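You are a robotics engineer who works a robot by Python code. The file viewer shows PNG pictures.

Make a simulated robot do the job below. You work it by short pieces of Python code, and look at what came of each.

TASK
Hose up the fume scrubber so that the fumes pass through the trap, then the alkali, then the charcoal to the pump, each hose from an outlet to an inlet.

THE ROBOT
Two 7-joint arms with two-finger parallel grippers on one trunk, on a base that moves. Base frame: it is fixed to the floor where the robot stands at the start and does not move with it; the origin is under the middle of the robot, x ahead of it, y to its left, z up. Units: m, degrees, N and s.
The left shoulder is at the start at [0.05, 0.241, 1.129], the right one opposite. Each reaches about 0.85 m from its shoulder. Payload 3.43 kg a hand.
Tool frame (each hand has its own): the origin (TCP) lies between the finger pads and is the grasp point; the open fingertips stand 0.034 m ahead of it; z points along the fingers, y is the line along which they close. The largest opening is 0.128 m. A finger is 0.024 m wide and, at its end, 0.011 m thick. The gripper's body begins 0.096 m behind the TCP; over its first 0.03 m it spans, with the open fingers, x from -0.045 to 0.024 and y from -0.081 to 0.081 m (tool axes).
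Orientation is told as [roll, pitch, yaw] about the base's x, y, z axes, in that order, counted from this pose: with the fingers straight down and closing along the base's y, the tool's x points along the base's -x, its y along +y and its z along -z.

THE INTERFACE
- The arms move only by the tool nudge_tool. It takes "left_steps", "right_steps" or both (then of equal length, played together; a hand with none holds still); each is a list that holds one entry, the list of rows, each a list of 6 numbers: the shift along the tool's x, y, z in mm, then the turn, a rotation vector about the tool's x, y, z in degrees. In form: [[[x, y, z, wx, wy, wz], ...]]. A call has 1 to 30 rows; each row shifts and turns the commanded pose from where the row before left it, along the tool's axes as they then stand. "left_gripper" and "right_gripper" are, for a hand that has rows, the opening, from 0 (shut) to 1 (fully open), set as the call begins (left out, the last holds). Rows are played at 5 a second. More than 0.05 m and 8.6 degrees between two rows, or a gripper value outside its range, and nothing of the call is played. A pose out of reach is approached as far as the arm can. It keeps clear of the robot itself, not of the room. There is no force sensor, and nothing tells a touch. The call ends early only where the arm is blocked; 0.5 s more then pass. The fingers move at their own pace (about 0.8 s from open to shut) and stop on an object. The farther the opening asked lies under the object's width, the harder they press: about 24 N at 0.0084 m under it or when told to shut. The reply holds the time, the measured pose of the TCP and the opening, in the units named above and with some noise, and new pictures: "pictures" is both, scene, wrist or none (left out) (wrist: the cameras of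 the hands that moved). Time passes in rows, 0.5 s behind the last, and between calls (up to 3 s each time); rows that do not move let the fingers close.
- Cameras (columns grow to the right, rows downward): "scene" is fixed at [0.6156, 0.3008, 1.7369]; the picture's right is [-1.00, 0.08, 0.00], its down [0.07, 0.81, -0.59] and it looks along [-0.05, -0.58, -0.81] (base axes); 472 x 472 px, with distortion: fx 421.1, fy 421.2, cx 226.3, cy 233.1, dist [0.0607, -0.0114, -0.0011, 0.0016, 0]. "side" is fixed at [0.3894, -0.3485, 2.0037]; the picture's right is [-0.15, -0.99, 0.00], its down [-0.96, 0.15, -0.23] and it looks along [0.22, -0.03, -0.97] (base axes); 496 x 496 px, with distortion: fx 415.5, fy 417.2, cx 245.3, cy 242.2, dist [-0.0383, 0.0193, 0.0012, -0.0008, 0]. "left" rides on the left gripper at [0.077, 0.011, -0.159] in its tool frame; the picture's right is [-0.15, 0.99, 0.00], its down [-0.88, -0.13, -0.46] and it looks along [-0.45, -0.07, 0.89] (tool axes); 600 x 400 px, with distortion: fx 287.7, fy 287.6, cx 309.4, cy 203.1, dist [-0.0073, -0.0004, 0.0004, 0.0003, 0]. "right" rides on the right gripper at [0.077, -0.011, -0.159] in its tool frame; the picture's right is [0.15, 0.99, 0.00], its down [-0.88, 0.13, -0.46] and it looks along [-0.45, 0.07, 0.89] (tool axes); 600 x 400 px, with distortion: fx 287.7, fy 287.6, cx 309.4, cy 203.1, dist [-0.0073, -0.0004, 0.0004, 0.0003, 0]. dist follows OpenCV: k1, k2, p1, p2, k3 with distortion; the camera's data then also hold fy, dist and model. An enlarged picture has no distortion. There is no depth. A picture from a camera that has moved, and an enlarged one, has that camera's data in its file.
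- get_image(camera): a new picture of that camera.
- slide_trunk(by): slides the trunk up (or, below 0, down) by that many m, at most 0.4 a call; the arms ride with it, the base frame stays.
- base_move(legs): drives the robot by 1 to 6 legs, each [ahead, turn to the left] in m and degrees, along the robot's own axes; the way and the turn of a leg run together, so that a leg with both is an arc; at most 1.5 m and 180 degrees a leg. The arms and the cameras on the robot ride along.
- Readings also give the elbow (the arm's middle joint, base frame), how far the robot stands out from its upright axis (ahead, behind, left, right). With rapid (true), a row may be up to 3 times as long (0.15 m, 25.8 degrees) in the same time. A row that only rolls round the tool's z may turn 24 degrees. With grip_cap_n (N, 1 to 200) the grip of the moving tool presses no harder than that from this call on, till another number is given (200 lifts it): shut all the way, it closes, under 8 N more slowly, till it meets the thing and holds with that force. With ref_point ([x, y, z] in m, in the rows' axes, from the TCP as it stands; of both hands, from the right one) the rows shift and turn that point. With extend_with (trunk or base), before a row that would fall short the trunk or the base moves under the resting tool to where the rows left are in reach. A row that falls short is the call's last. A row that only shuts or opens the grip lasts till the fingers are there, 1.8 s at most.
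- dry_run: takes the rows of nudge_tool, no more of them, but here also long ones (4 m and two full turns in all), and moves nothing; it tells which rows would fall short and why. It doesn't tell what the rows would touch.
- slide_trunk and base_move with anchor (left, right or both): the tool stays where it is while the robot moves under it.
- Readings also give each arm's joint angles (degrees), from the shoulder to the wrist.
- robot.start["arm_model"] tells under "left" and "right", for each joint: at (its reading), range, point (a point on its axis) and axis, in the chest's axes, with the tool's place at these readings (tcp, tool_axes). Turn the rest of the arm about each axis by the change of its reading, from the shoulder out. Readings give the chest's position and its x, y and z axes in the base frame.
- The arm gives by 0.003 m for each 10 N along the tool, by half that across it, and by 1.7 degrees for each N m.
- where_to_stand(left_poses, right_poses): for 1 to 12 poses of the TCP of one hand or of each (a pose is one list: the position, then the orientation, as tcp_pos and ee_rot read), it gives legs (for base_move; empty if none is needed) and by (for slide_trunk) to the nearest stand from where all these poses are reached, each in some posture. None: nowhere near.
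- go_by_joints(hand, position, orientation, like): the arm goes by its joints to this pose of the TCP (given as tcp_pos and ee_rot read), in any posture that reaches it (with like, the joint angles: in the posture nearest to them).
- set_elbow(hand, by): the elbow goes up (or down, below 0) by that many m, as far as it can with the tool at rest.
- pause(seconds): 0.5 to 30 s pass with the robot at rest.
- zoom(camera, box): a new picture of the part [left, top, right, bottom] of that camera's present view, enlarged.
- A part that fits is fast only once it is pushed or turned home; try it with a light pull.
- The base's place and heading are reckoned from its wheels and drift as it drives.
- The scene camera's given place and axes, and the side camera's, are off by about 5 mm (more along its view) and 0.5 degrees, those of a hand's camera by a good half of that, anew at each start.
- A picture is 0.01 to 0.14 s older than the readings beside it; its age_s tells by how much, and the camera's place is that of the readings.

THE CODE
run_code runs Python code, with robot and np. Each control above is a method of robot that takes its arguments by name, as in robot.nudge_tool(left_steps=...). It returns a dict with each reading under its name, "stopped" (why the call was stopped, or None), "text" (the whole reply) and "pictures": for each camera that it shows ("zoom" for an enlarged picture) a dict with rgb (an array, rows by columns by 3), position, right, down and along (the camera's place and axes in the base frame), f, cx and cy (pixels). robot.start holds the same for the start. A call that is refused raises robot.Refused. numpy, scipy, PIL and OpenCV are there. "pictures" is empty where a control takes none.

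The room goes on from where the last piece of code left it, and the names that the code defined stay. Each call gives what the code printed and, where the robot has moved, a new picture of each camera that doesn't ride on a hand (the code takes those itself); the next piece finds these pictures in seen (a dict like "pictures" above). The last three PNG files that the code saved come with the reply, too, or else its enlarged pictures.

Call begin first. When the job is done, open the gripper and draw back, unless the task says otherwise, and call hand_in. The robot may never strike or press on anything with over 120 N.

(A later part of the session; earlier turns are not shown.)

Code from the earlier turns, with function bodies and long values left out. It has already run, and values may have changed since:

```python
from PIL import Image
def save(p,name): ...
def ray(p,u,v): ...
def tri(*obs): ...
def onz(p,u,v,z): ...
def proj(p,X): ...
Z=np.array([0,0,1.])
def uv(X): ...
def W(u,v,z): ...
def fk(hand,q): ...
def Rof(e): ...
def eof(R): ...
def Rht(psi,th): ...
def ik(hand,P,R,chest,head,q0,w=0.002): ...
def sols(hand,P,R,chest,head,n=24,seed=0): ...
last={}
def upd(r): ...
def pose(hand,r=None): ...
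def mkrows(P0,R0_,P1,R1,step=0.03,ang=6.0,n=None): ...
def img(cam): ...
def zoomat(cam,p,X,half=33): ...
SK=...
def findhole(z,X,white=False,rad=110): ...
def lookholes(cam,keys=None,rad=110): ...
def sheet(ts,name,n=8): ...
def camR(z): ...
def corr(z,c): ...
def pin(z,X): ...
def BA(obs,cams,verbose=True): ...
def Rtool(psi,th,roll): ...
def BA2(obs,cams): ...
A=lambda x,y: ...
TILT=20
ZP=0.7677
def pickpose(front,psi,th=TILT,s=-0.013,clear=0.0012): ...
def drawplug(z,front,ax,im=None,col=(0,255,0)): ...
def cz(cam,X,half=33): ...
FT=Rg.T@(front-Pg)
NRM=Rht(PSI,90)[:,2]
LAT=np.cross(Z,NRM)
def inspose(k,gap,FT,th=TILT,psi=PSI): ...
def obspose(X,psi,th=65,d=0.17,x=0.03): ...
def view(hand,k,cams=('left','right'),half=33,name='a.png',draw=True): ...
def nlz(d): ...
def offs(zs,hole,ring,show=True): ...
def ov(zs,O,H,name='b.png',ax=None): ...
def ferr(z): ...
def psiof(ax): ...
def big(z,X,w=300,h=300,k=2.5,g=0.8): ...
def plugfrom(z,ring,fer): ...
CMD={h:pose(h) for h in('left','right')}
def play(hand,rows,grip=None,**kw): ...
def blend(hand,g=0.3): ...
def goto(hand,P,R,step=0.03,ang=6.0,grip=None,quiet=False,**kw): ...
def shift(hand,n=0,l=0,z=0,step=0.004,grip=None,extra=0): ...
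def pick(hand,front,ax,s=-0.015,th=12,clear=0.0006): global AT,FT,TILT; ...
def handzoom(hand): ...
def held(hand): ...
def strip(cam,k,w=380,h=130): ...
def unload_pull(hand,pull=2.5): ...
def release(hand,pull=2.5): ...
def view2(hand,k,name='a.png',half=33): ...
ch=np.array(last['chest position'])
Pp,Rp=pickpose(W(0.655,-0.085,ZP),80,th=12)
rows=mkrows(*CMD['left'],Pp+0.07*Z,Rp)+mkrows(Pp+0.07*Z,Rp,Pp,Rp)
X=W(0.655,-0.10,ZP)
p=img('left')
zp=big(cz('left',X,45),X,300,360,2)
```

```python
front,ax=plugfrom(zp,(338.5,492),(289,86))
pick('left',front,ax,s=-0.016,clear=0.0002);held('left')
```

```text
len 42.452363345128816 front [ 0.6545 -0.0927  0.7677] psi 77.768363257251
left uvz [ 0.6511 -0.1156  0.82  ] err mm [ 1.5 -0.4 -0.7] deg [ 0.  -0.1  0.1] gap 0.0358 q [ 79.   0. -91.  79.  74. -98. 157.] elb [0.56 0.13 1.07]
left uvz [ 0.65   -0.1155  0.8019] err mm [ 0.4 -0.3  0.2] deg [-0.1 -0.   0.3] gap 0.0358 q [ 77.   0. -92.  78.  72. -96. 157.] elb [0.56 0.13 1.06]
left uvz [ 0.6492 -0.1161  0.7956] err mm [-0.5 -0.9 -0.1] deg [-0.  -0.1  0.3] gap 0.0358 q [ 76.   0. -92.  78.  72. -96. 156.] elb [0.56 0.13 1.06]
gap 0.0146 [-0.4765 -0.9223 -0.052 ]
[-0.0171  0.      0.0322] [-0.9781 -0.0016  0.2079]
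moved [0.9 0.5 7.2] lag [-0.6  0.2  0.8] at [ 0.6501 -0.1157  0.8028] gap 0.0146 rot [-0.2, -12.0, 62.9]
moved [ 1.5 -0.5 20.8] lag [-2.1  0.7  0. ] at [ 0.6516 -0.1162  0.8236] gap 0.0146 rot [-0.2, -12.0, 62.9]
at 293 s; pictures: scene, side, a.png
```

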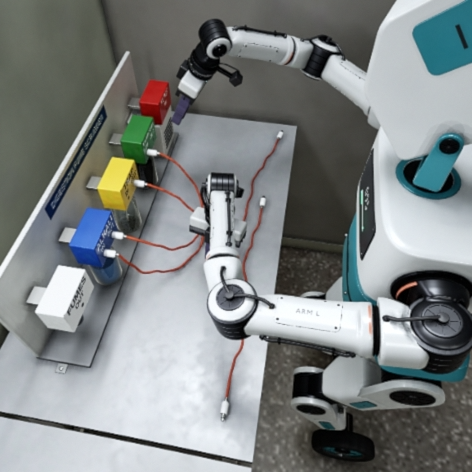

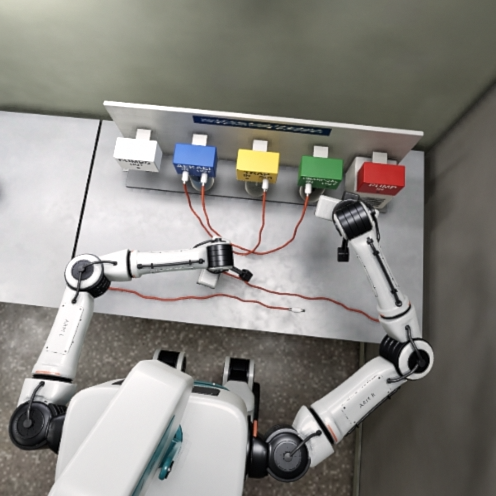

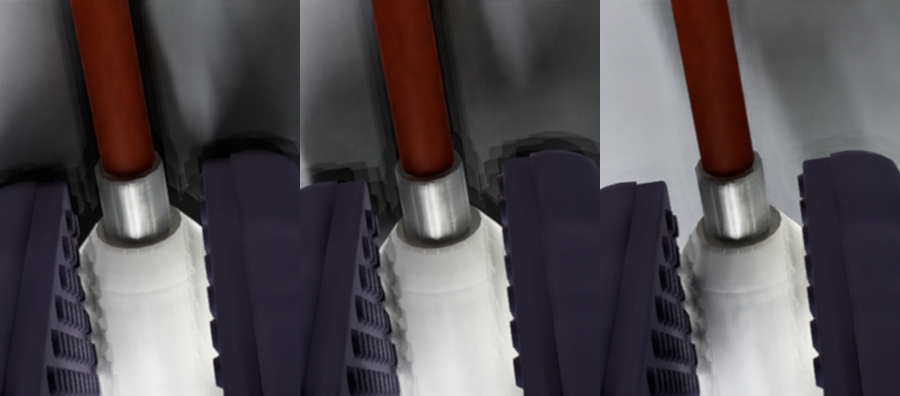

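```python
goto('left',W(0.665,0.0,0.84),Rht(80,TILT),step=0.012);held('left')
goto('left',W(0.68,0.13,0.87),Rht(60,TILT),step=0.012,ang=4);held('left')
P,R=inspose('F',0.013,FT,th=TILT)
goto('left',P-0.07*NRM+0.02*LAT,R,step=0.012,ang=4);held('left')
goto('left',P,R,step=0.012);held('left')
Po,Ro=obspose(SK['F']-0.02*NRM,62)
goto('right',W(0.77,-0.20,1.05),Ro);goto('right',Po,Ro);upd(robot.pause(seconds=1))
zs=view2('left','F')
```

```text
left uvz [ 0.6659 -0.002   0.8415] err mm [ 0.9 -2.   1.5] deg [ 0.1 -0.  -0.2] gap 0.0146 q [ 81.  20. -90.  93.  76. -98. 153.] elb [0.55 0.23 1.09]
left uvz [0.6816 0.1321 0.8688] err mm [ 1.6  2.1 -1.2] deg [ 0.3 -0.  -0.2] gap 0.0146 q [ 85.  44. -89. 105.  76. -95. 121.] elb [0.5  0.34 1.11]
left uvz [0.7702 0.1218 0.9532] err mm [ 0.6 -0.5 -0.3] deg [-0.  -0.   0.2] gap 0.0147 q [ 92.  41. -83.  89.  82. -90.  47.] elb [0.51 0.33 1.14]
left uvz [0.8393 0.1022 0.9523] err mm [-0.1  0.7 -1.2] deg [-0.1 -0.2 -0.2] gap 0.0147 q [ 92.  28. -83.  65.  81. -88.  36.] elb [0.54 0.27 1.14]
right uvz [ 0.7711 -0.2005  1.0492] err mm [ 1.1 -0.5 -0.8] deg [ 0.   0.  -0.2] gap 0.0176 q [ 61.  50. -49. 102.  98. -50. -24.] elb [ 0.45 -0.57  1.05]
right uvz [ 0.8049 -0.0249  1.0259] err mm [ 1.1 -1.3  1.3] deg [ 0.1  0.1 -0. ] gap 0.0176 q [ 69.  23. -61.  89.  75. -45.  -6.] elb [ 0.54 -0.44  1.03]
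at 310 s; pictures: scene, side, a.png
```

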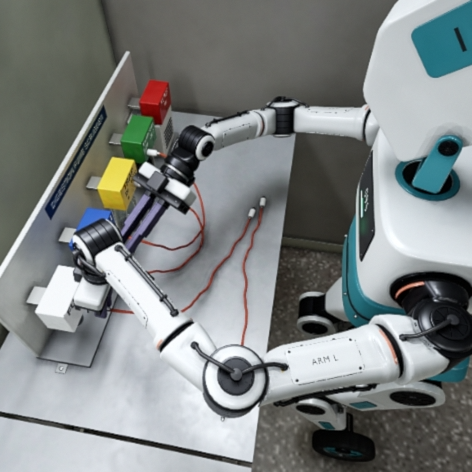

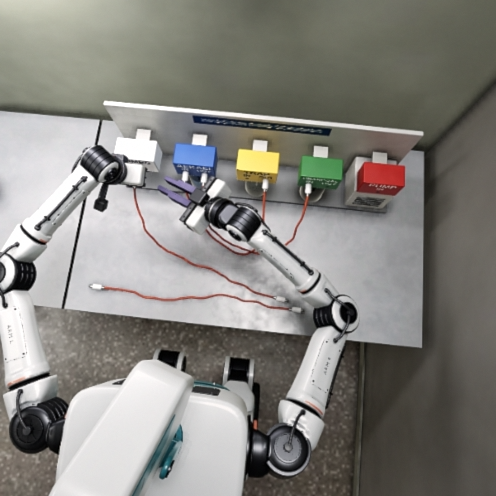

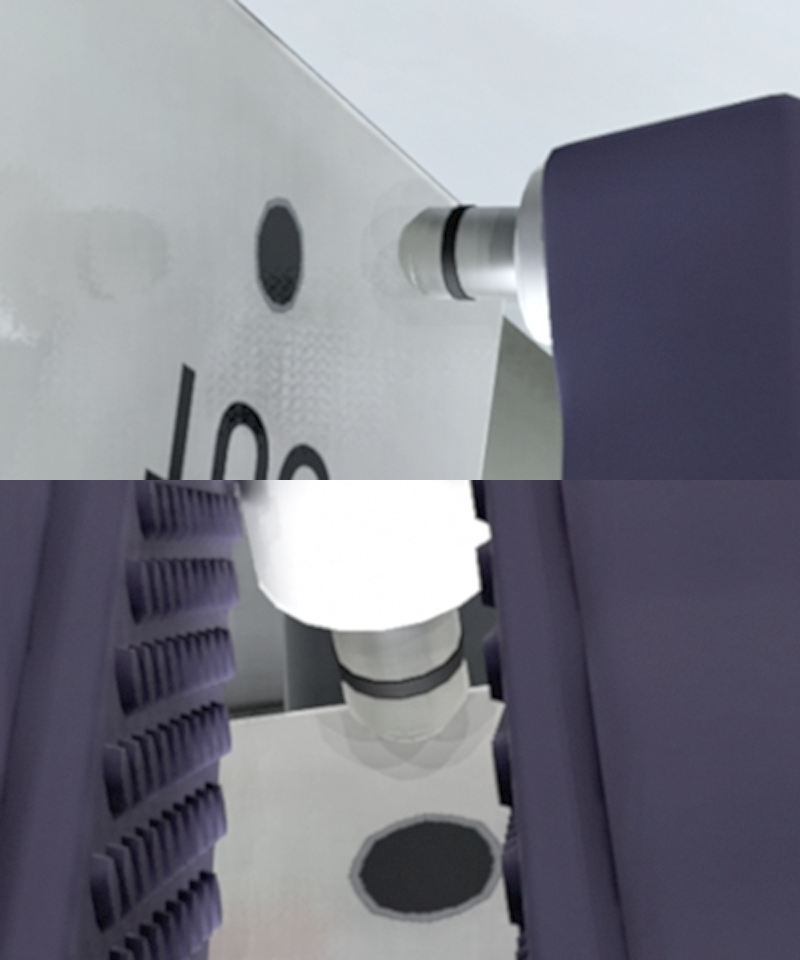

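```python
d,H,O=offs(zs,[(280,255),(427,387.5)],[(465,252.5),(399,167)])
shift('left',n=d[0]-6.4-3,l=d[1],z=d[2],step=0.003,extra=3)
zs=view2('left','F')
```

```text
hole [0.8905 0.1009 0.9266] [0.2, 0.2] ring [0.8717 0.1018 0.9262] [0.2, 0.2] hole-ring (n,lat,z) mm [18.84 -0.68  0.47]
moved [ 9.6 -0.1  2.3] lag [-0.5 -1.4 -0.3] at [0.8494 0.1023 0.9539] gap 0.0147 rot [-0.1, -12.2, -15.8]
at 312 s; pictures: scene, side, a.png
```

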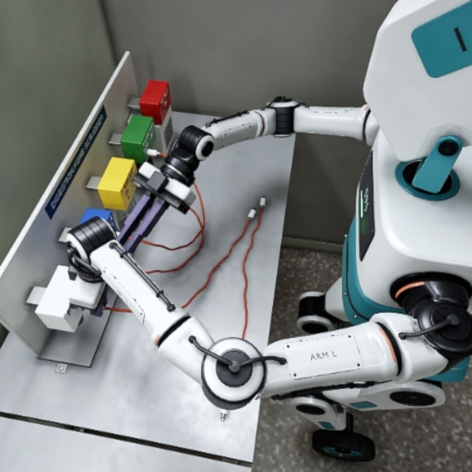

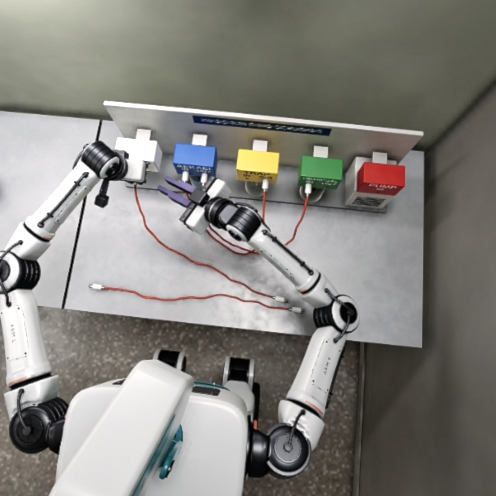

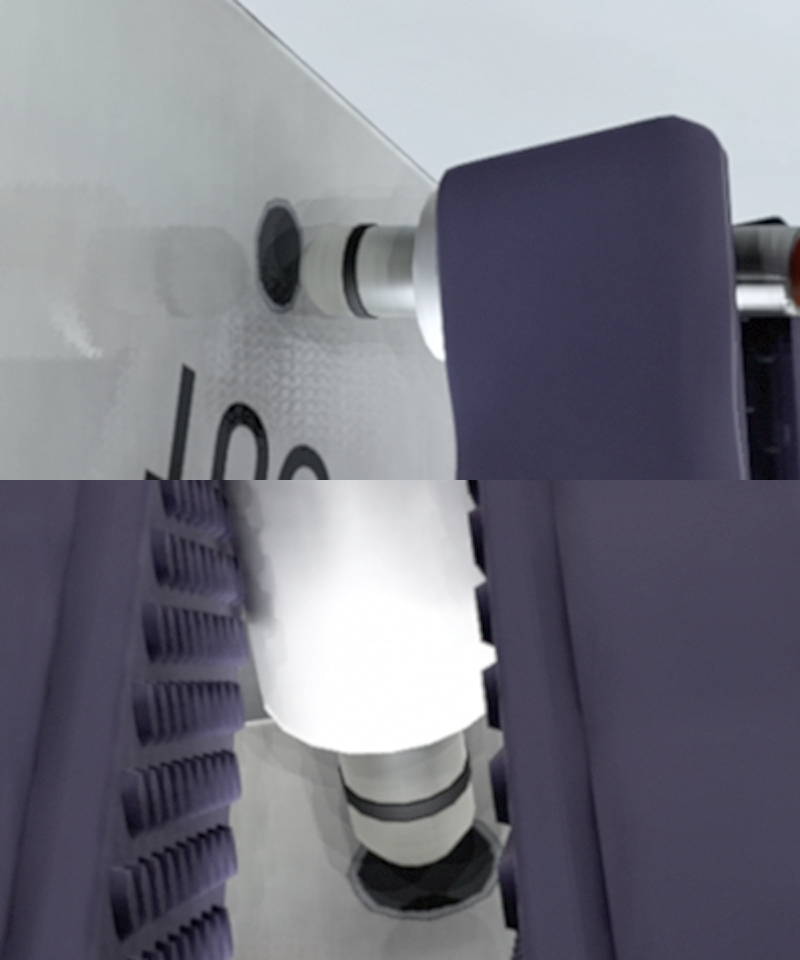

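```python
d,H,O=offs(zs,[(280,255),(426,386)],[(366,271),(405,290)])
shift('left',n=1.5,l=d[1]*.8,z=d[2]*.8,step=0.002,extra=1)
shift('left',n=d[0]+7.9-1.5-5,step=0.002,extra=2)
zs=view2('left','F')
```

```text
hole [0.8902 0.1009 0.9265] [0.4, 0.4] ring [0.8808 0.1008 0.928 ] [0.5, 0.5] hole-ring (n,lat,z) mm [ 9.43  0.18 -1.49]
moved [ 0.9 -0.7 -1.4] lag [ 0.1 -0.5 -0.1] at [0.8503 0.1016 0.9525] gap 0.0147 rot [-0.1, -12.1, -15.9]
moved [ 8.2  0.1 -0.7] lag [ 2.7 -0.6  0.6] at [0.8584 0.1016 0.9518] gap 0.0147 rot [0.1, -11.9, -15.9]
at 314 s; pictures: scene, side, a.png
```

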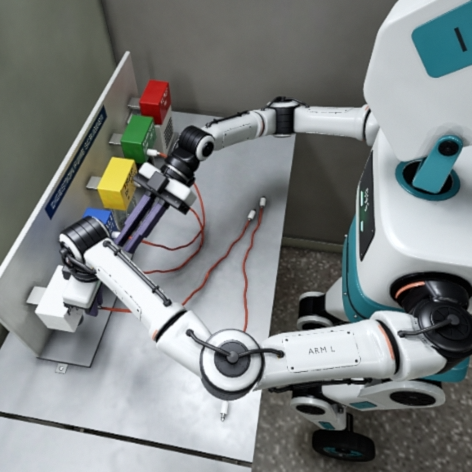

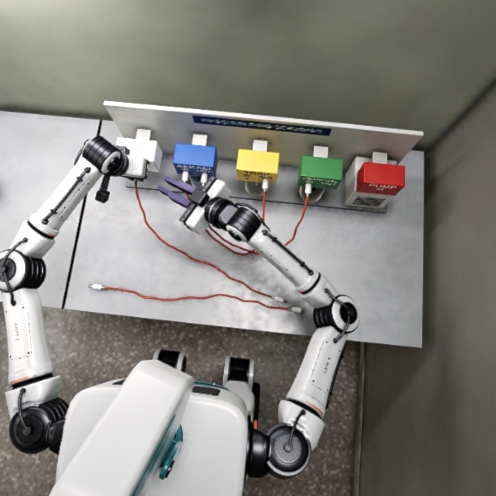

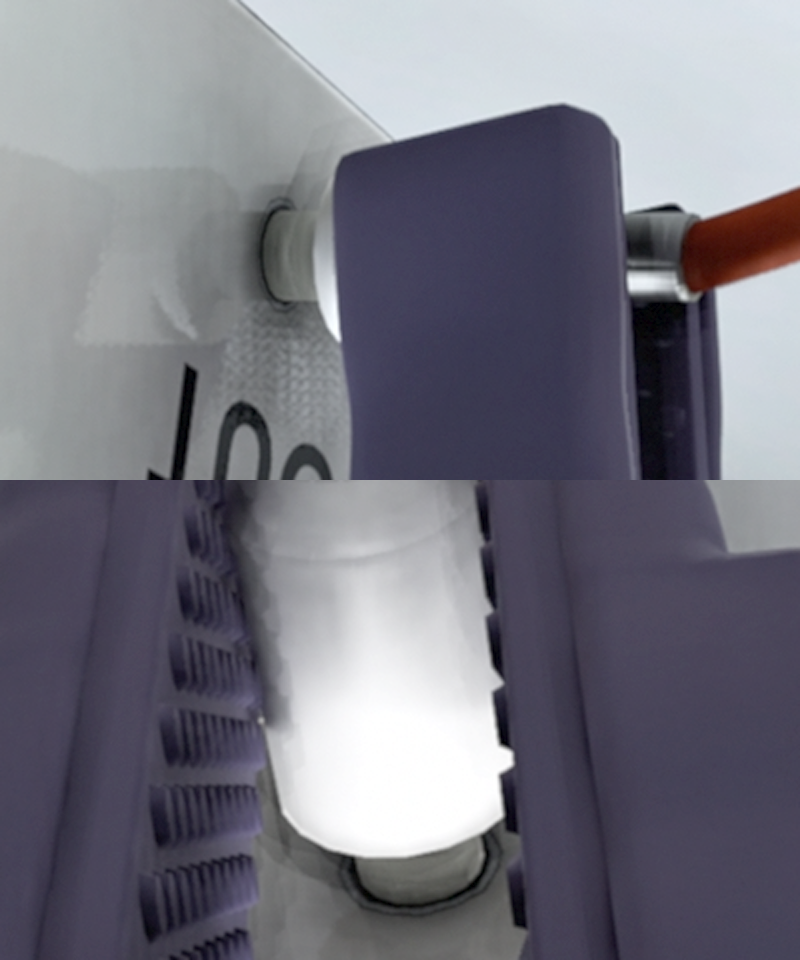

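```python
T=[]
for n in(5.5,3,3):
    shift('left',n=n,step=0.0015,extra=2);T.append(strip('right','F'))
unload_pull('left');T.append(strip('right','F'))
release('left');T.append(strip('right','F'))
Image.fromarray(np.vstack(T)).save('b.png')
```

```text
moved [4.4 0.8 0.7] lag [ 3.8 -1.5 -0.1] at [0.8629 0.1024 0.9525] gap 0.0147 rot [0.0, -11.4, -15.8]
moved [ 3.4 -0.8 -0.2] lag [ 3.4 -0.7  0.1] at [0.8663 0.1016 0.9523] gap 0.0147 rot [0.1, -11.4, -15.7]
moved [ 1.8 -0.2  0.6] lag [ 4.5 -0.4 -0.5] at [0.8682 0.1013 0.9529] gap 0.0147 rot [0.2, -11.1, -15.8]
moved [-0.8  0.5 -1. ] lag [-1.7 -1.   0.5] at [0.8674 0.1019 0.9519] gap 0.0147 rot [0.1, -12.2, -15.8]
moved [0.3 0.1 0.2] lag [ 0.5 -1.   0.3] at [0.8677 0.1019 0.9521] gap 0.0147 rot [0.2, -11.8, -15.7]
moved [-11.6  -0.6  31.7] lag [ 1.   0.7 -2. ] at [0.8581 0.1003 0.9848] gap 0.0256 rot [0.2, -11.8, -15.7]
at 321 s; pictures: scene, side, b.png
```

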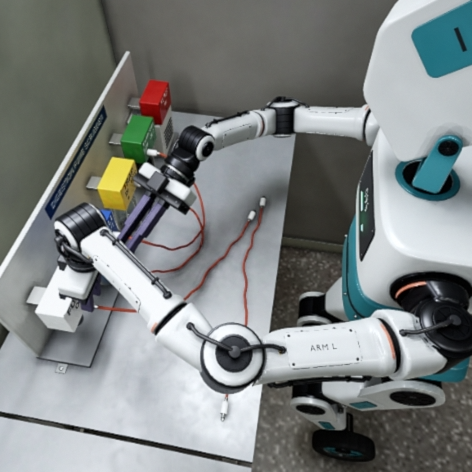

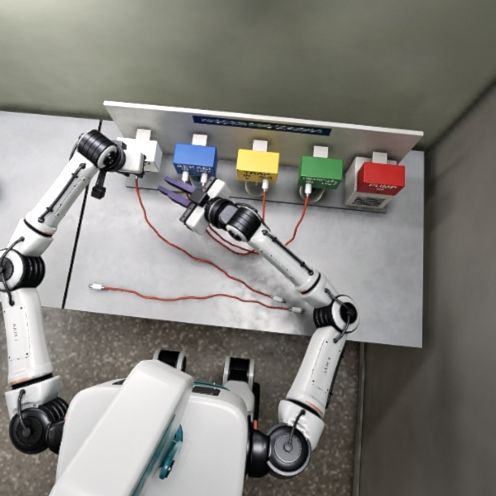

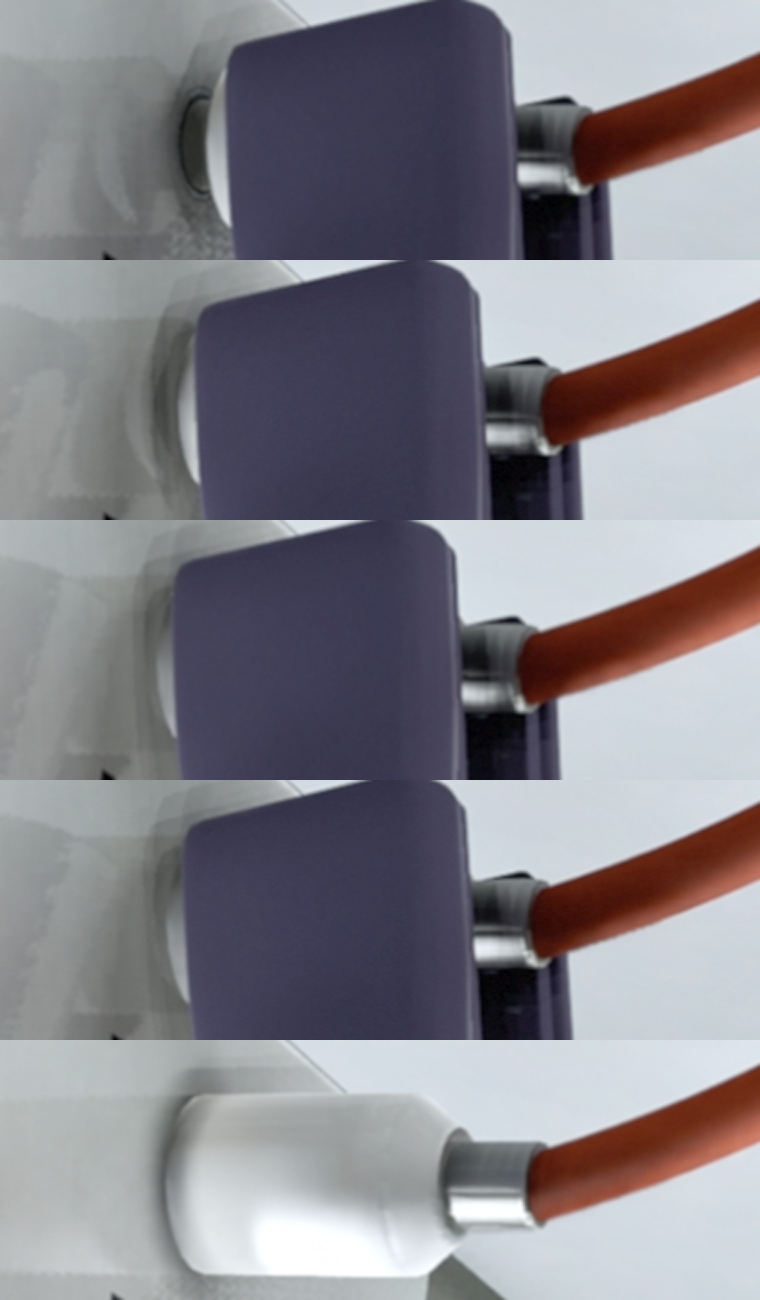

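```python
goto('left',W(0.76,0.20,1.03),Rht(-10,35))
goto('right',W(0.76,-0.22,1.03),Rht(10,35),grip=0.24)
sc=robot.get_image(camera='side')['pictures']['side']
z=robot.zoom(camera='scene',box=[215,175,295,255])['pictures']['zoom'];save(z,'a.png')
ch=np.array(last['chest position'])
for psi in(-100,-110):
  Pp,Rp=pickpose(W(0.59,-0.335,ZP),psi,th=12)
  for dz in(0,0.06):
    for dc in (0,0.08):
        q,e,pt=ik('right',Pp+dz*Z,Rp,ch+dc*Z,-15,np.array([65,50,-75,115,60,-100,160.]));print(psi,dz,dc,q.round(0),round(e,4),uv(pt[3]))
print(last['trunk travel left (down, up)'])
zC=z
```

```text
left uvz [0.7609 0.1998 1.0289] err mm [ 0.9 -0.2 -1.1] deg [-0.  -0.4 -0.1] gap 0.0256 q [ 93.  65. -76. 109.  76. -76.  36.] elb [0.41 0.41 1.14]
right uvz [ 0.7594 -0.2225  1.0304] err mm [-0.6 -2.5  0.4] deg [-0.  -0.  -0.1] gap 0.0308 q [ 82.  34. -63. 108.  60. -94.  54.] elb [ 0.52 -0.5   1.1 ]
-100 0 0 [  62.   44.  -76.  114.   66. -104.  167.] 0.0 [ 0.4699 -0.537   1.0224]
-100 0 0.08 [ 55.  41. -81. 107.  58. -95. 165.] 0.0 [ 0.4599 -0.5282  1.0718]
-100 0.06 0 [  68.   44.  -72.  117.   74. -110.  169.] 0.0 [ 0.4794 -0.5386  1.047 ]
-100 0.06 0.08 [  60.   43.  -78.  112.   64. -102.  167.] 0.0 [ 0.4671 -0.5356  1.0946]
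-110 0 0 [  50.   40.  -61.  111.   61. -112.  169.] 0.0548 [ 0.4541 -0.5244  0.979 ]
-110 0 0.08 [  47.   39.  -69.  104.   54. -101.  169.] 0.0 [ 0.4459 -0.5191  1.0431]
-110 0.06 0 [  62.   44.  -65.  113.   74. -112.  169.] 0.1894 [ 0.4704 -0.5397  1.0285]
-110 0.06 0.08 [  47.   39.  -60.  110.   57. -112.  169.] 0.0 [ 0.4487 -0.5179  1.0449]
[-0.301, 0.1]
at 325 s; pictures: scene, side, a.png
```

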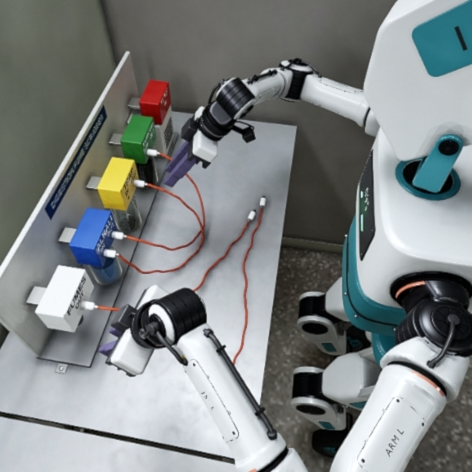

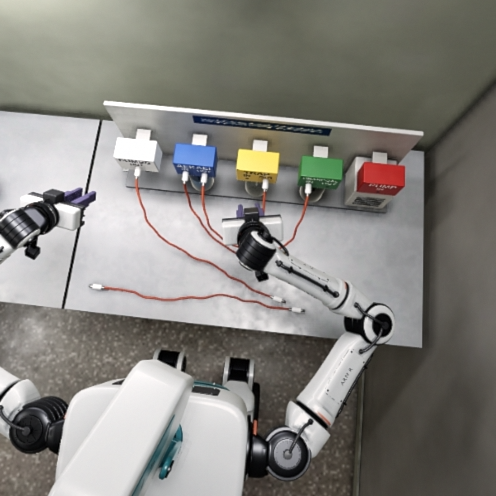

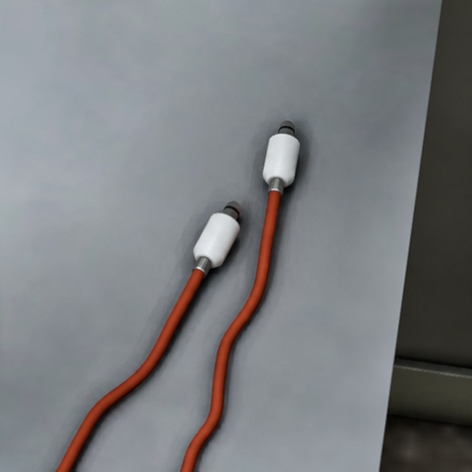

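```python
a=onz(zC,232,207,ZP);b=onz(zC,201,269,ZP);print(uv(a),uv(b),psiof(a-b))
r=upd(robot.slide_trunk(by=0.07));upd(robot.pause(seconds=0.5));print(last['chest position'],last['trunk travel left (down, up)'])
CMD={h:pose(h) for h in('left','right')}
Pp,Rp=pickpose(a-0.01*(a-b)/np.linalg.norm(a-b),max(psiof(a-b),-105),th=12)
goto('right',W(0.66,-0.30,0.95),Rht(-45,15))
rows=mkrows(*CMD['right'],Pp+0.05*Z,Rp)+mkrows(Pp+0.05*Z,Rp,Pp,Rp)
print(robot.dry_run(right_steps=[rows])['text'])
```

```text
[ 0.5758 -0.3356  0.7677] [ 0.5853 -0.2941  0.7677] -102.86930898437977
[0.1765, -0.1461, 1.1986] [-0.371, 0.03]
right uvz [ 0.6596 -0.3003  0.9503] err mm [-0.4 -0.3  0.3] deg [ 0.  -0.1 -0.5] gap 0.0308 q [  75.   42.  -76.  114.   67. -104.  113.] elb [ 0.49 -0.53  1.14]
every row is in reach
at 330 s; pictures: scene, side
```

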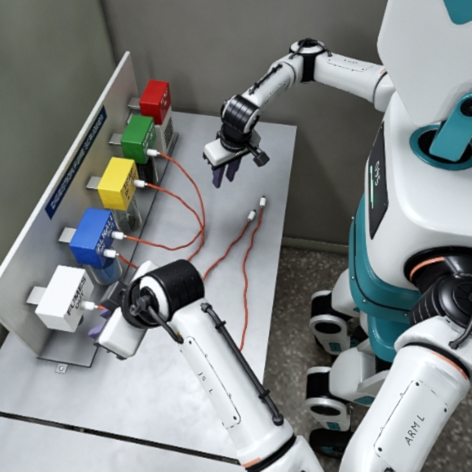

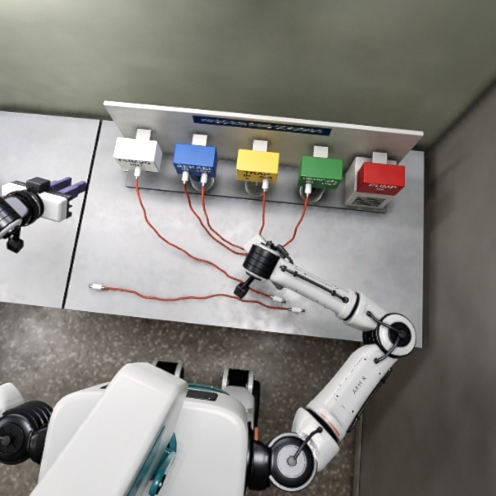

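```python
Pp,Rp=pickpose(W(0.588,-0.335,ZP),-102,th=12)
goto('right',Pp+0.05*Z,Rp,step=0.02,ang=5);upd(robot.pause(seconds=0.7))
X=W(0.59,-0.325,ZP)
p=img('right');save(p,'b.png')
zp=big(cz('right',X,50),X,400,360,2);save(zp,'a.png')
```

```text
right uvz [ 0.5937 -0.3141  0.846 ] err mm [ 1.6  1.2 -0.7] deg [-0.1  0.  -0.1] gap 0.0308 q [  62.   43.  -79.  112.   66. -101.  169.] elb [ 0.47 -0.54  1.09]
at 333 s; pictures: scene, side, b.png, a.png
```

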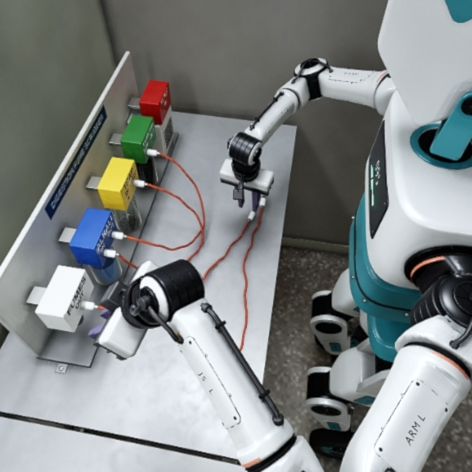

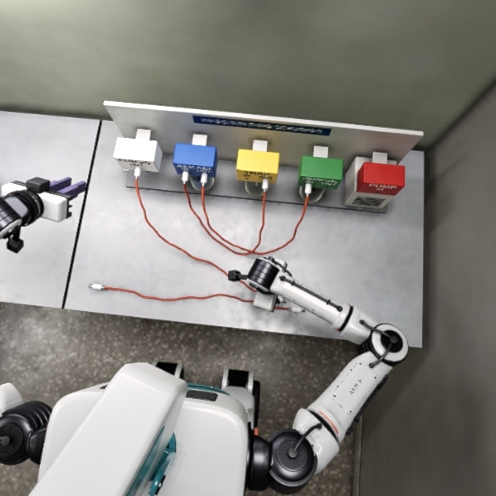

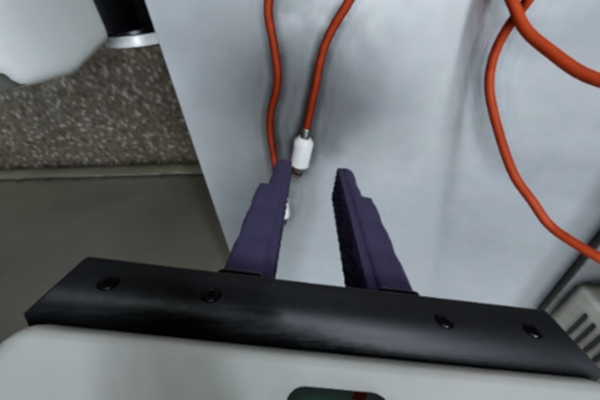

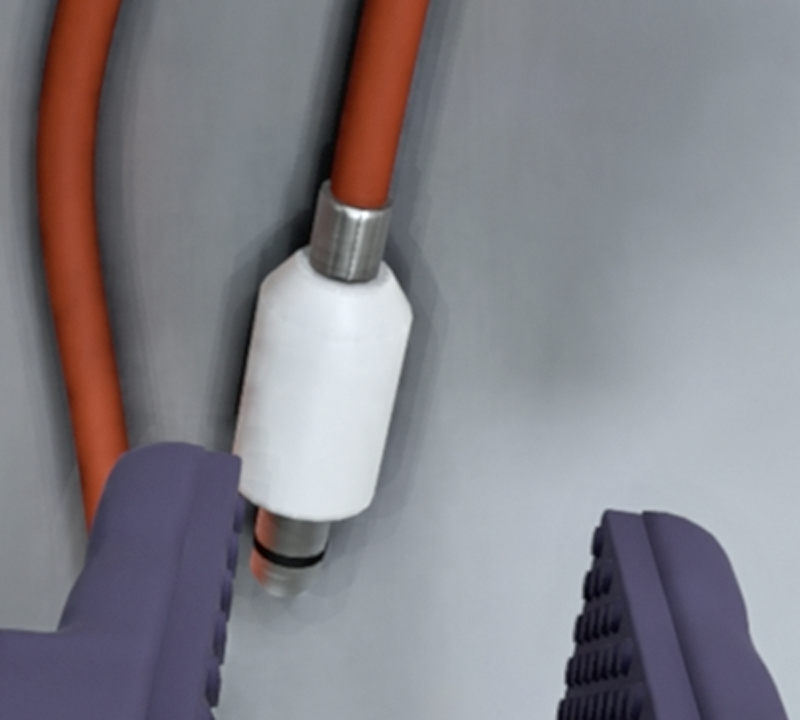

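```python
front,ax=plugfrom(zp,(290,544),(356,192))
psi=psiof(ax);lat=np.cross(Z,ax)
for px in[(100,100),(95,200),(110,330),(128,440)]:
    X=onz(zp,*px,0.763);print(((X-front)@ax*1000).round(1),((X-front)@lat*1000).round(1))
psi=max(psi,-103)
Pb,Rb=pickpose(front,psi,th=12,s=-0.045,clear=0.0015)
goto('right',Pb+0.02*Z,Rb,step=0.012,grip=0.19)
goto('right',Pb+0.006*Z,Rb,step=0.006);T=[handzoom('right')]
goto('right',Pb,Rb,step=0.003)
play('right',[[0]*6]*2,grip=0.36)
Pb,Rb=pickpose(front,psi,th=12,s=-0.016,clear=0.0015)
goto('right',Pb,Rb,step=0.005);upd(robot.pause(seconds=0.7))
zp=big(cz('right',front-0.012*ax,50),front-0.012*ax,400,360,2);Image.fromarray(drawplug(zp,front,ax)).save('a.png')
save(img('right'),'b.png')
```

```text
len 43.5262266939738 front [ 0.578  -0.3396  0.7677] psi -104.07627197004305
-37.8 -27.3
-26.8 -26.7
-12.0 -23.5
1.3 -20.0
right uvz [ 0.5909 -0.2897  0.8175] err mm [ 1.2 -0.9  0.5] deg [-0.1  0.  -0.1] gap 0.0248 q [ 60.  38. -82. 108.  62. -99. 172.] elb [ 0.48 -0.52  1.07]
right uvz [ 0.5893 -0.2878  0.8039] err mm [-0.4  1.   0.9] deg [-0.   0.  -0.1] gap 0.0248 q [ 58.  38. -83. 107.  61. -97. 172.] elb [ 0.48 -0.51  1.07]
right uvz [ 0.5893 -0.2872  0.7998] err mm [-0.4  1.7  2.8] deg [ 0.   0.1 -0. ] gap 0.0249 q [ 58.  38. -83. 107.  60. -97. 172.] elb [ 0.48 -0.51  1.07]
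right uvz [ 0.5832 -0.3182  0.7961] err mm [ 0.1 -1.1 -0.9] deg [-0.   0.1 -0. ] gap 0.0456 q [ 57.  43. -83. 109.  60. -95. 170.] elb [ 0.46 -0.53  1.07]
at 339 s; pictures: scene, side, a.png, b.png
```

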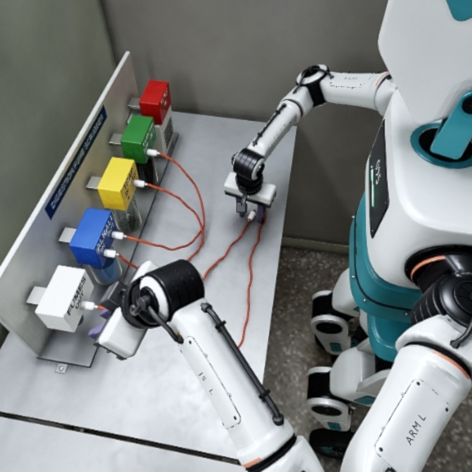

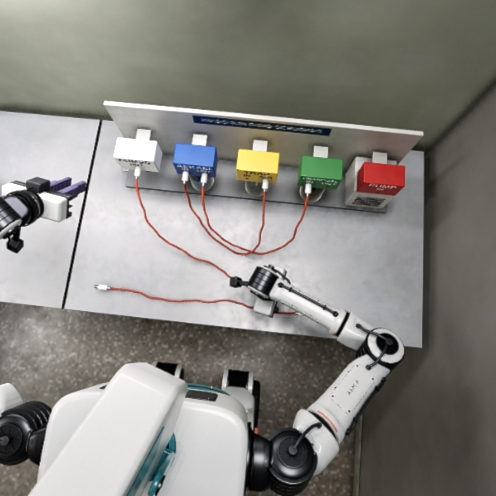

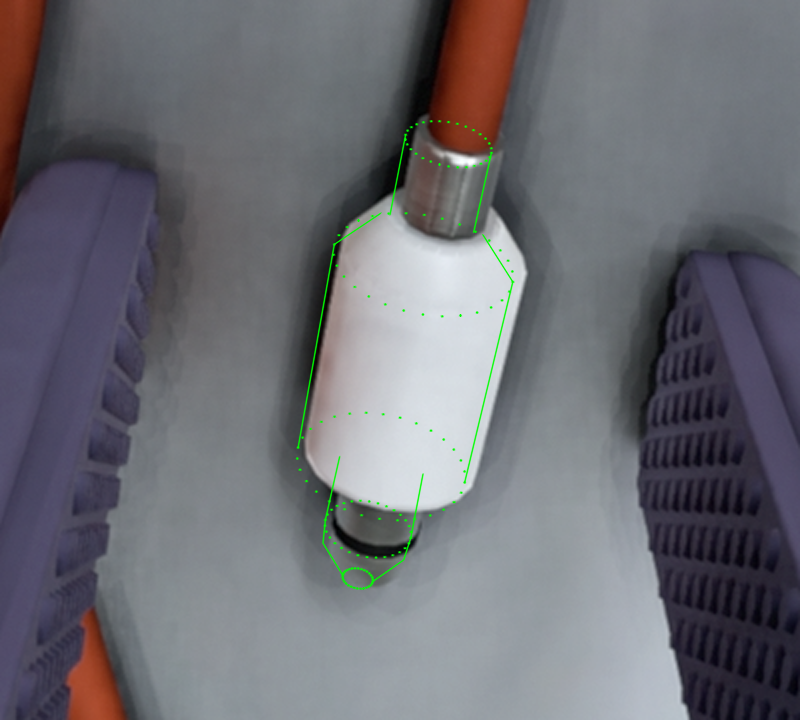

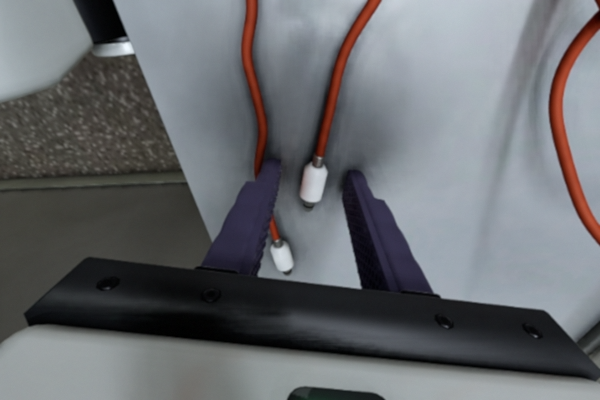

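```python
play('right',[[0]*6]*2,grip=0.18)
Pp,Rp=pickpose(front,psi,th=12,s=-0.0165,clear=0.0004)
goto('right',Pp,Rp,step=0.003);upd(robot.pause(seconds=0.5))
hand='right'
play(hand,[[0]*6],grip=0);play(hand,[[0]*6]*2);print('gap',last[hand+'_finger_gap'],uv(pose(hand)[0]-Pp)*1000)
Pg,Rg=CMD[hand];FT=Rg.T@(front-Pg);FT[1]=0;AT=Rg.T@ax;print(FT,AT)
T=[handzoom(hand)]
for dz in(8,20):
    shift(hand,z=dz,step=0.004,extra=1);T.append(handzoom(hand))
Image.fromarray(np.hstack(T)).save('a.png');held(hand)
```

```text
right uvz [ 0.5826 -0.3156  0.7959] err mm [-0.6  1.   0. ] deg [-0.   0.1  0.1] gap 0.0227 q [ 57.  42. -83. 109.  60. -95. 170.] elb [ 0.46 -0.53  1.07]
gap 0.0147 [-0.7433  1.0128 -0.052 ]
[-0.0174  0.      0.0325] [-0.9779 -0.0192  0.2084]
moved [ 0.5 -1.8  6.3] lag [0.  1.1 1.8] at [ 0.583  -0.3174  0.8021] gap 0.0147 rot [0.0, -12.1, -117.9]
moved [-0.2 -0.7 20.7] lag [0.3 1.8 1.1] at [ 0.5828 -0.3181  0.8228] gap 0.0147 rot [0.0, -12.1, -117.9]
at 345 s; pictures: scene, side, a.png
```

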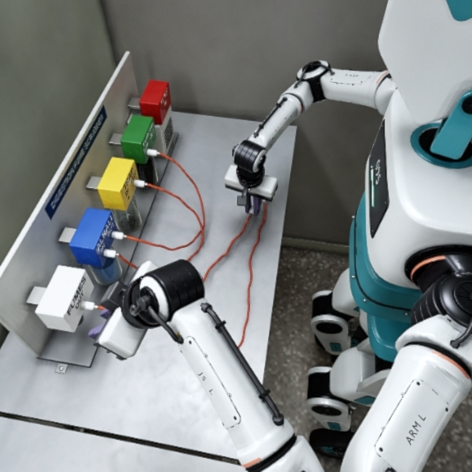

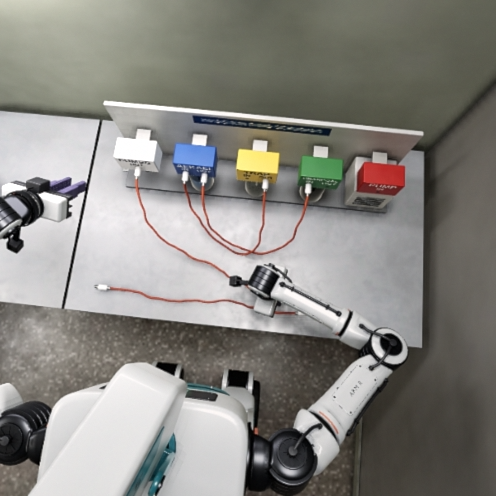

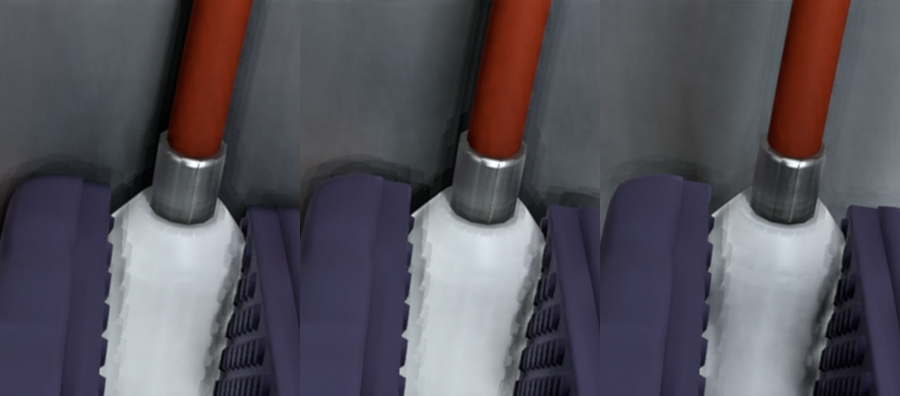

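```python
FT=np.array([-0.0157,0,0.030])
goto('right',W(0.62,-0.29,0.87),Rht(-85,TILT),step=0.01,ang=4);held('right')
goto('right',W(0.69,-0.23,0.94),Rht(-40,TILT),step=0.012,ang=4);held('right')
P,R=inspose('TI',0.010,FT,th=TILT)
goto('right',P-0.06*NRM,R,step=0.012,ang=4);held('right')
goto('right',P,R,step=0.012);held('right')
Po,Ro=obspose(SK['TI']-0.02*NRM,-62)
goto('left',W(0.76,0.08,1.05),Ro,grip=0.14);goto('left',Po,Ro);upd(robot.pause(seconds=1))
zs=view2('right','TI')
```

```text
right uvz [ 0.6203 -0.2907  0.8692] err mm [ 0.3 -0.7 -0.8] deg [ 0.1 -0.3 -0. ] gap 0.0147 q [  67.   39.  -81.  110.   66. -102.  154.] elb [ 0.49 -0.52  1.1 ]
right uvz [ 0.6893 -0.2309  0.9402] err mm [-0.7 -0.9  0.2] deg [0.2 0.  0.1] gap 0.0147 q [ 78.  29. -81. 101.  69. -99. 109.] elb [ 0.53 -0.47  1.15]
right uvz [ 0.7824 -0.2034  0.9519] err mm [ 1.3 -1.3 -0.9] deg [-0.2  0.1  0.1] gap 0.0147 q [ 82.  22. -82.  79.  72. -88.  56.] elb [ 0.55 -0.44  1.16]
right uvz [ 0.8398 -0.2035  0.9527] err mm [-1.4 -0.7 -0.1] deg [-0.3  0.1  0. ] gap 0.0147 q [ 84.  14. -80.  59.  72. -85.  44.] elb [ 0.56 -0.39  1.17]
left uvz [0.7609 0.0788 1.0488] err mm [ 0.9 -1.2 -1.2] deg [ 0.2  0.2 -0.1] gap 0.0176 q [ 64.  64. -66. 100. 123. -40. -50.] elb [0.4  0.41 1.14]
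left uvz [ 0.799  -0.0775  1.0262] err mm [-1.7  0.7  0.5] deg [0.3 0.2 0.1] gap 0.0176 q [ 74.  41. -81.  93. 101. -26. -25.] elb [0.5  0.33 1.13]
at 359 s; pictures: scene, side, a.png
```

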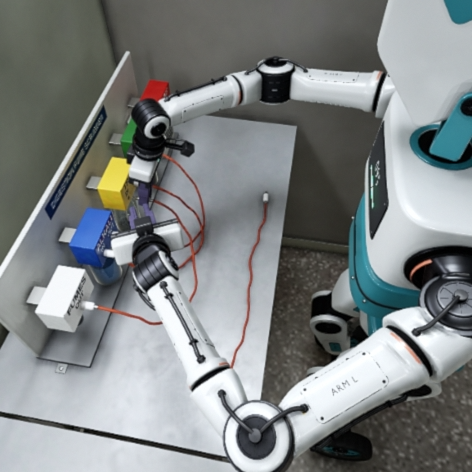

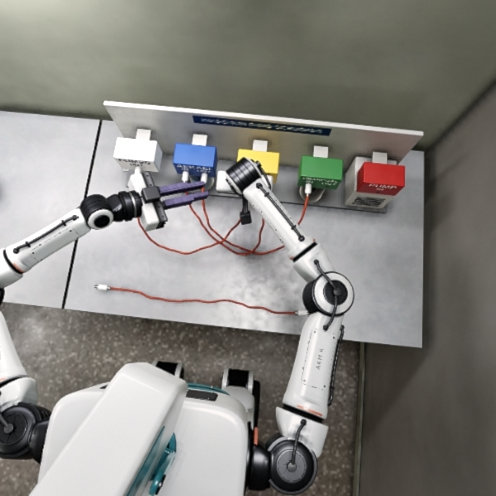

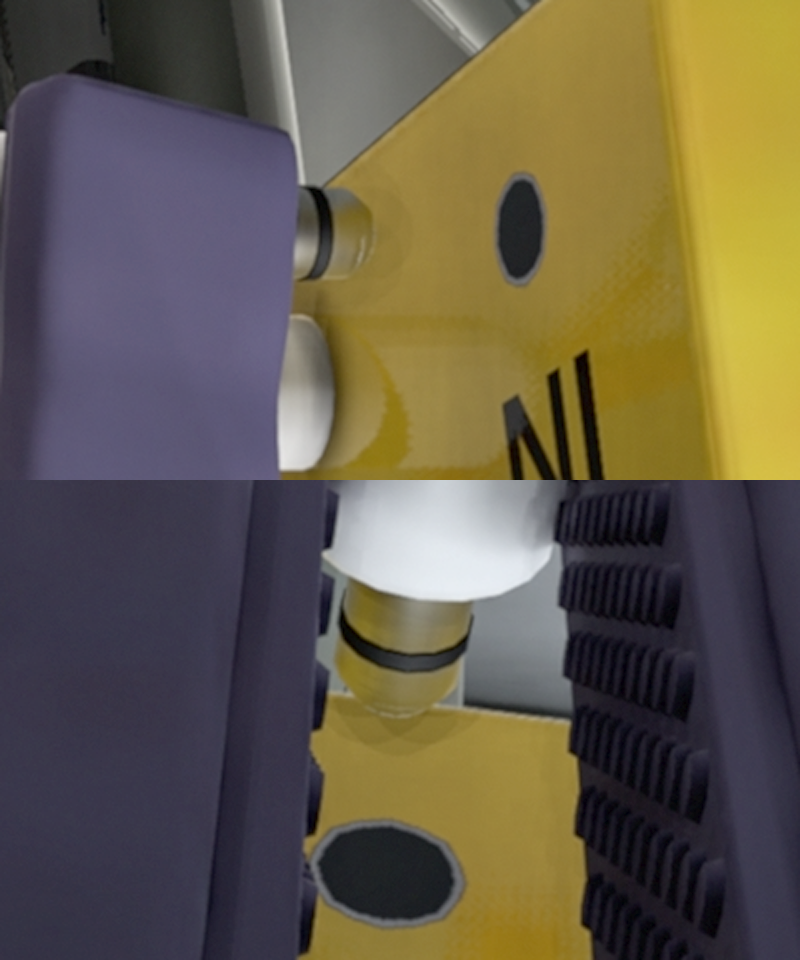

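```python
d,H,O=offs(zs,[(521,229),(388.5,393)],[(310,233),(406,140.5)])
shift('right',n=d[0]-6.4-3,l=d[1],z=d[2],step=0.003,extra=3)
zs=view2('right','TI')
```

```text
hole [ 0.888  -0.2024  0.9261] [0.7, 0.7] ring [ 0.8666 -0.204   0.9261] [0.6, 0.6] hole-ring (n,lat,z) mm [21.38  1.89  0.  ]
moved [12.5  2.2  0.1] lag [ 0.2 -0.7  0.7] at [ 0.8526 -0.2006  0.952 ] gap 0.0147 rot [0.2, -11.8, -15.7]
at 360 s; pictures: scene, side, a.png
```

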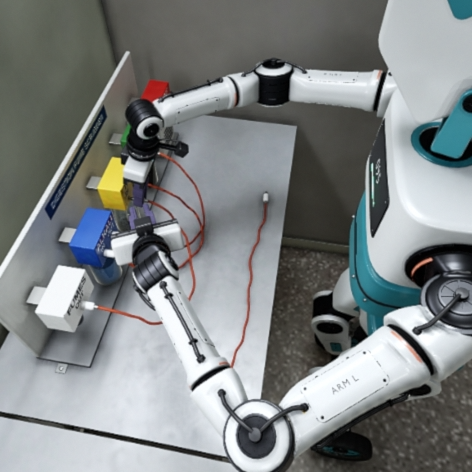

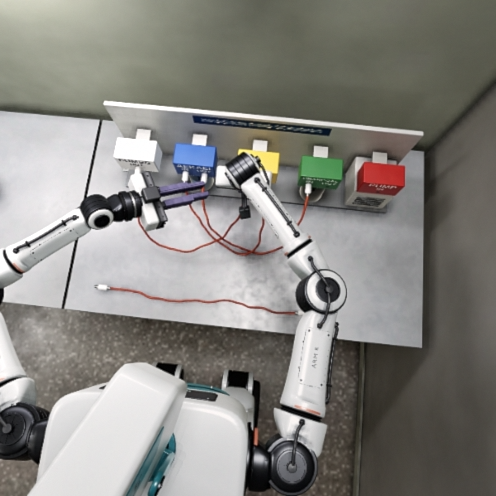

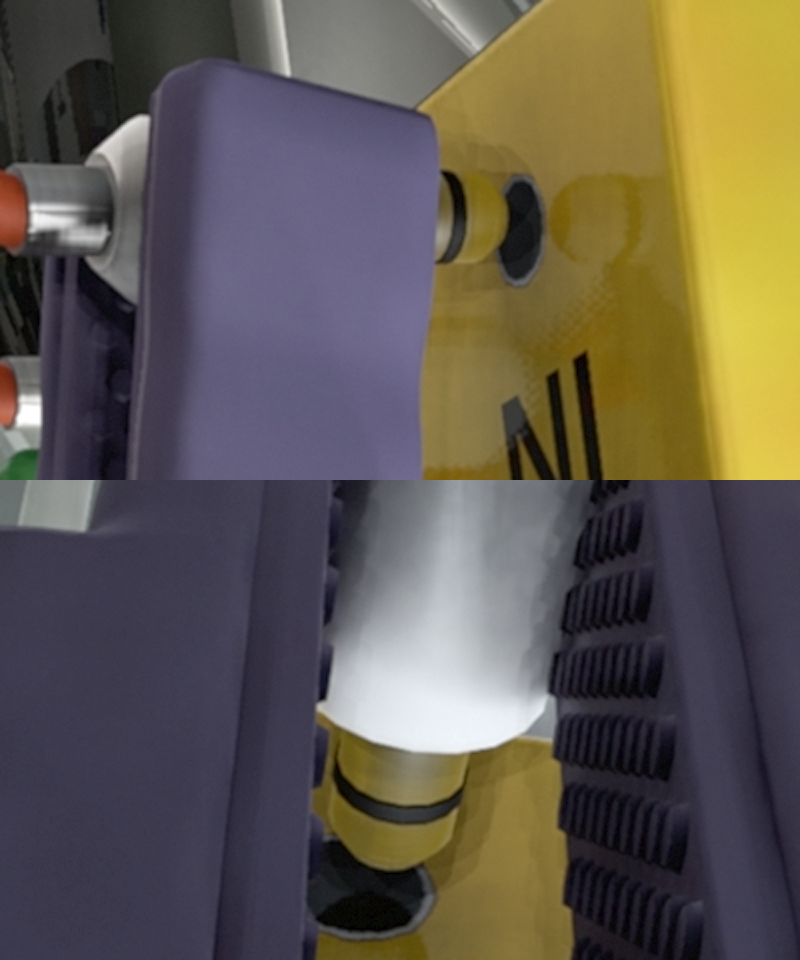

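```python
d,H,O=offs(zs,[(520,230),(362,408)],[(444,217),(399,293)])
shift('right',n=1.5,l=d[1]*.8,z=d[2]*.8,step=0.002,extra=1)
shift('right',n=d[0]+7.9-1.5-5,step=0.002,extra=2)
zs=view2('right','TI')
```

```text
hole [ 0.8888 -0.204   0.9256] [0.7, 0.7] ring [ 0.88   -0.2028  0.9248] [0.5, 0.5] hole-ring (n,lat,z) mm [ 8.81 -1.11  0.85]
moved [-0.3 -0.4  1.1] lag [ 2.  -1.2  0.3] at [ 0.8523 -0.201   0.9531] gap 0.0147 rot [0.2, -11.8, -15.7]
moved [ 9.9 -1.5  0.4] lag [ 2.3  0.4 -0.1] at [ 0.8621 -0.2026  0.9535] gap 0.0147 rot [0.2, -11.2, -15.7]
at 363 s; pictures: scene, side, a.png
```

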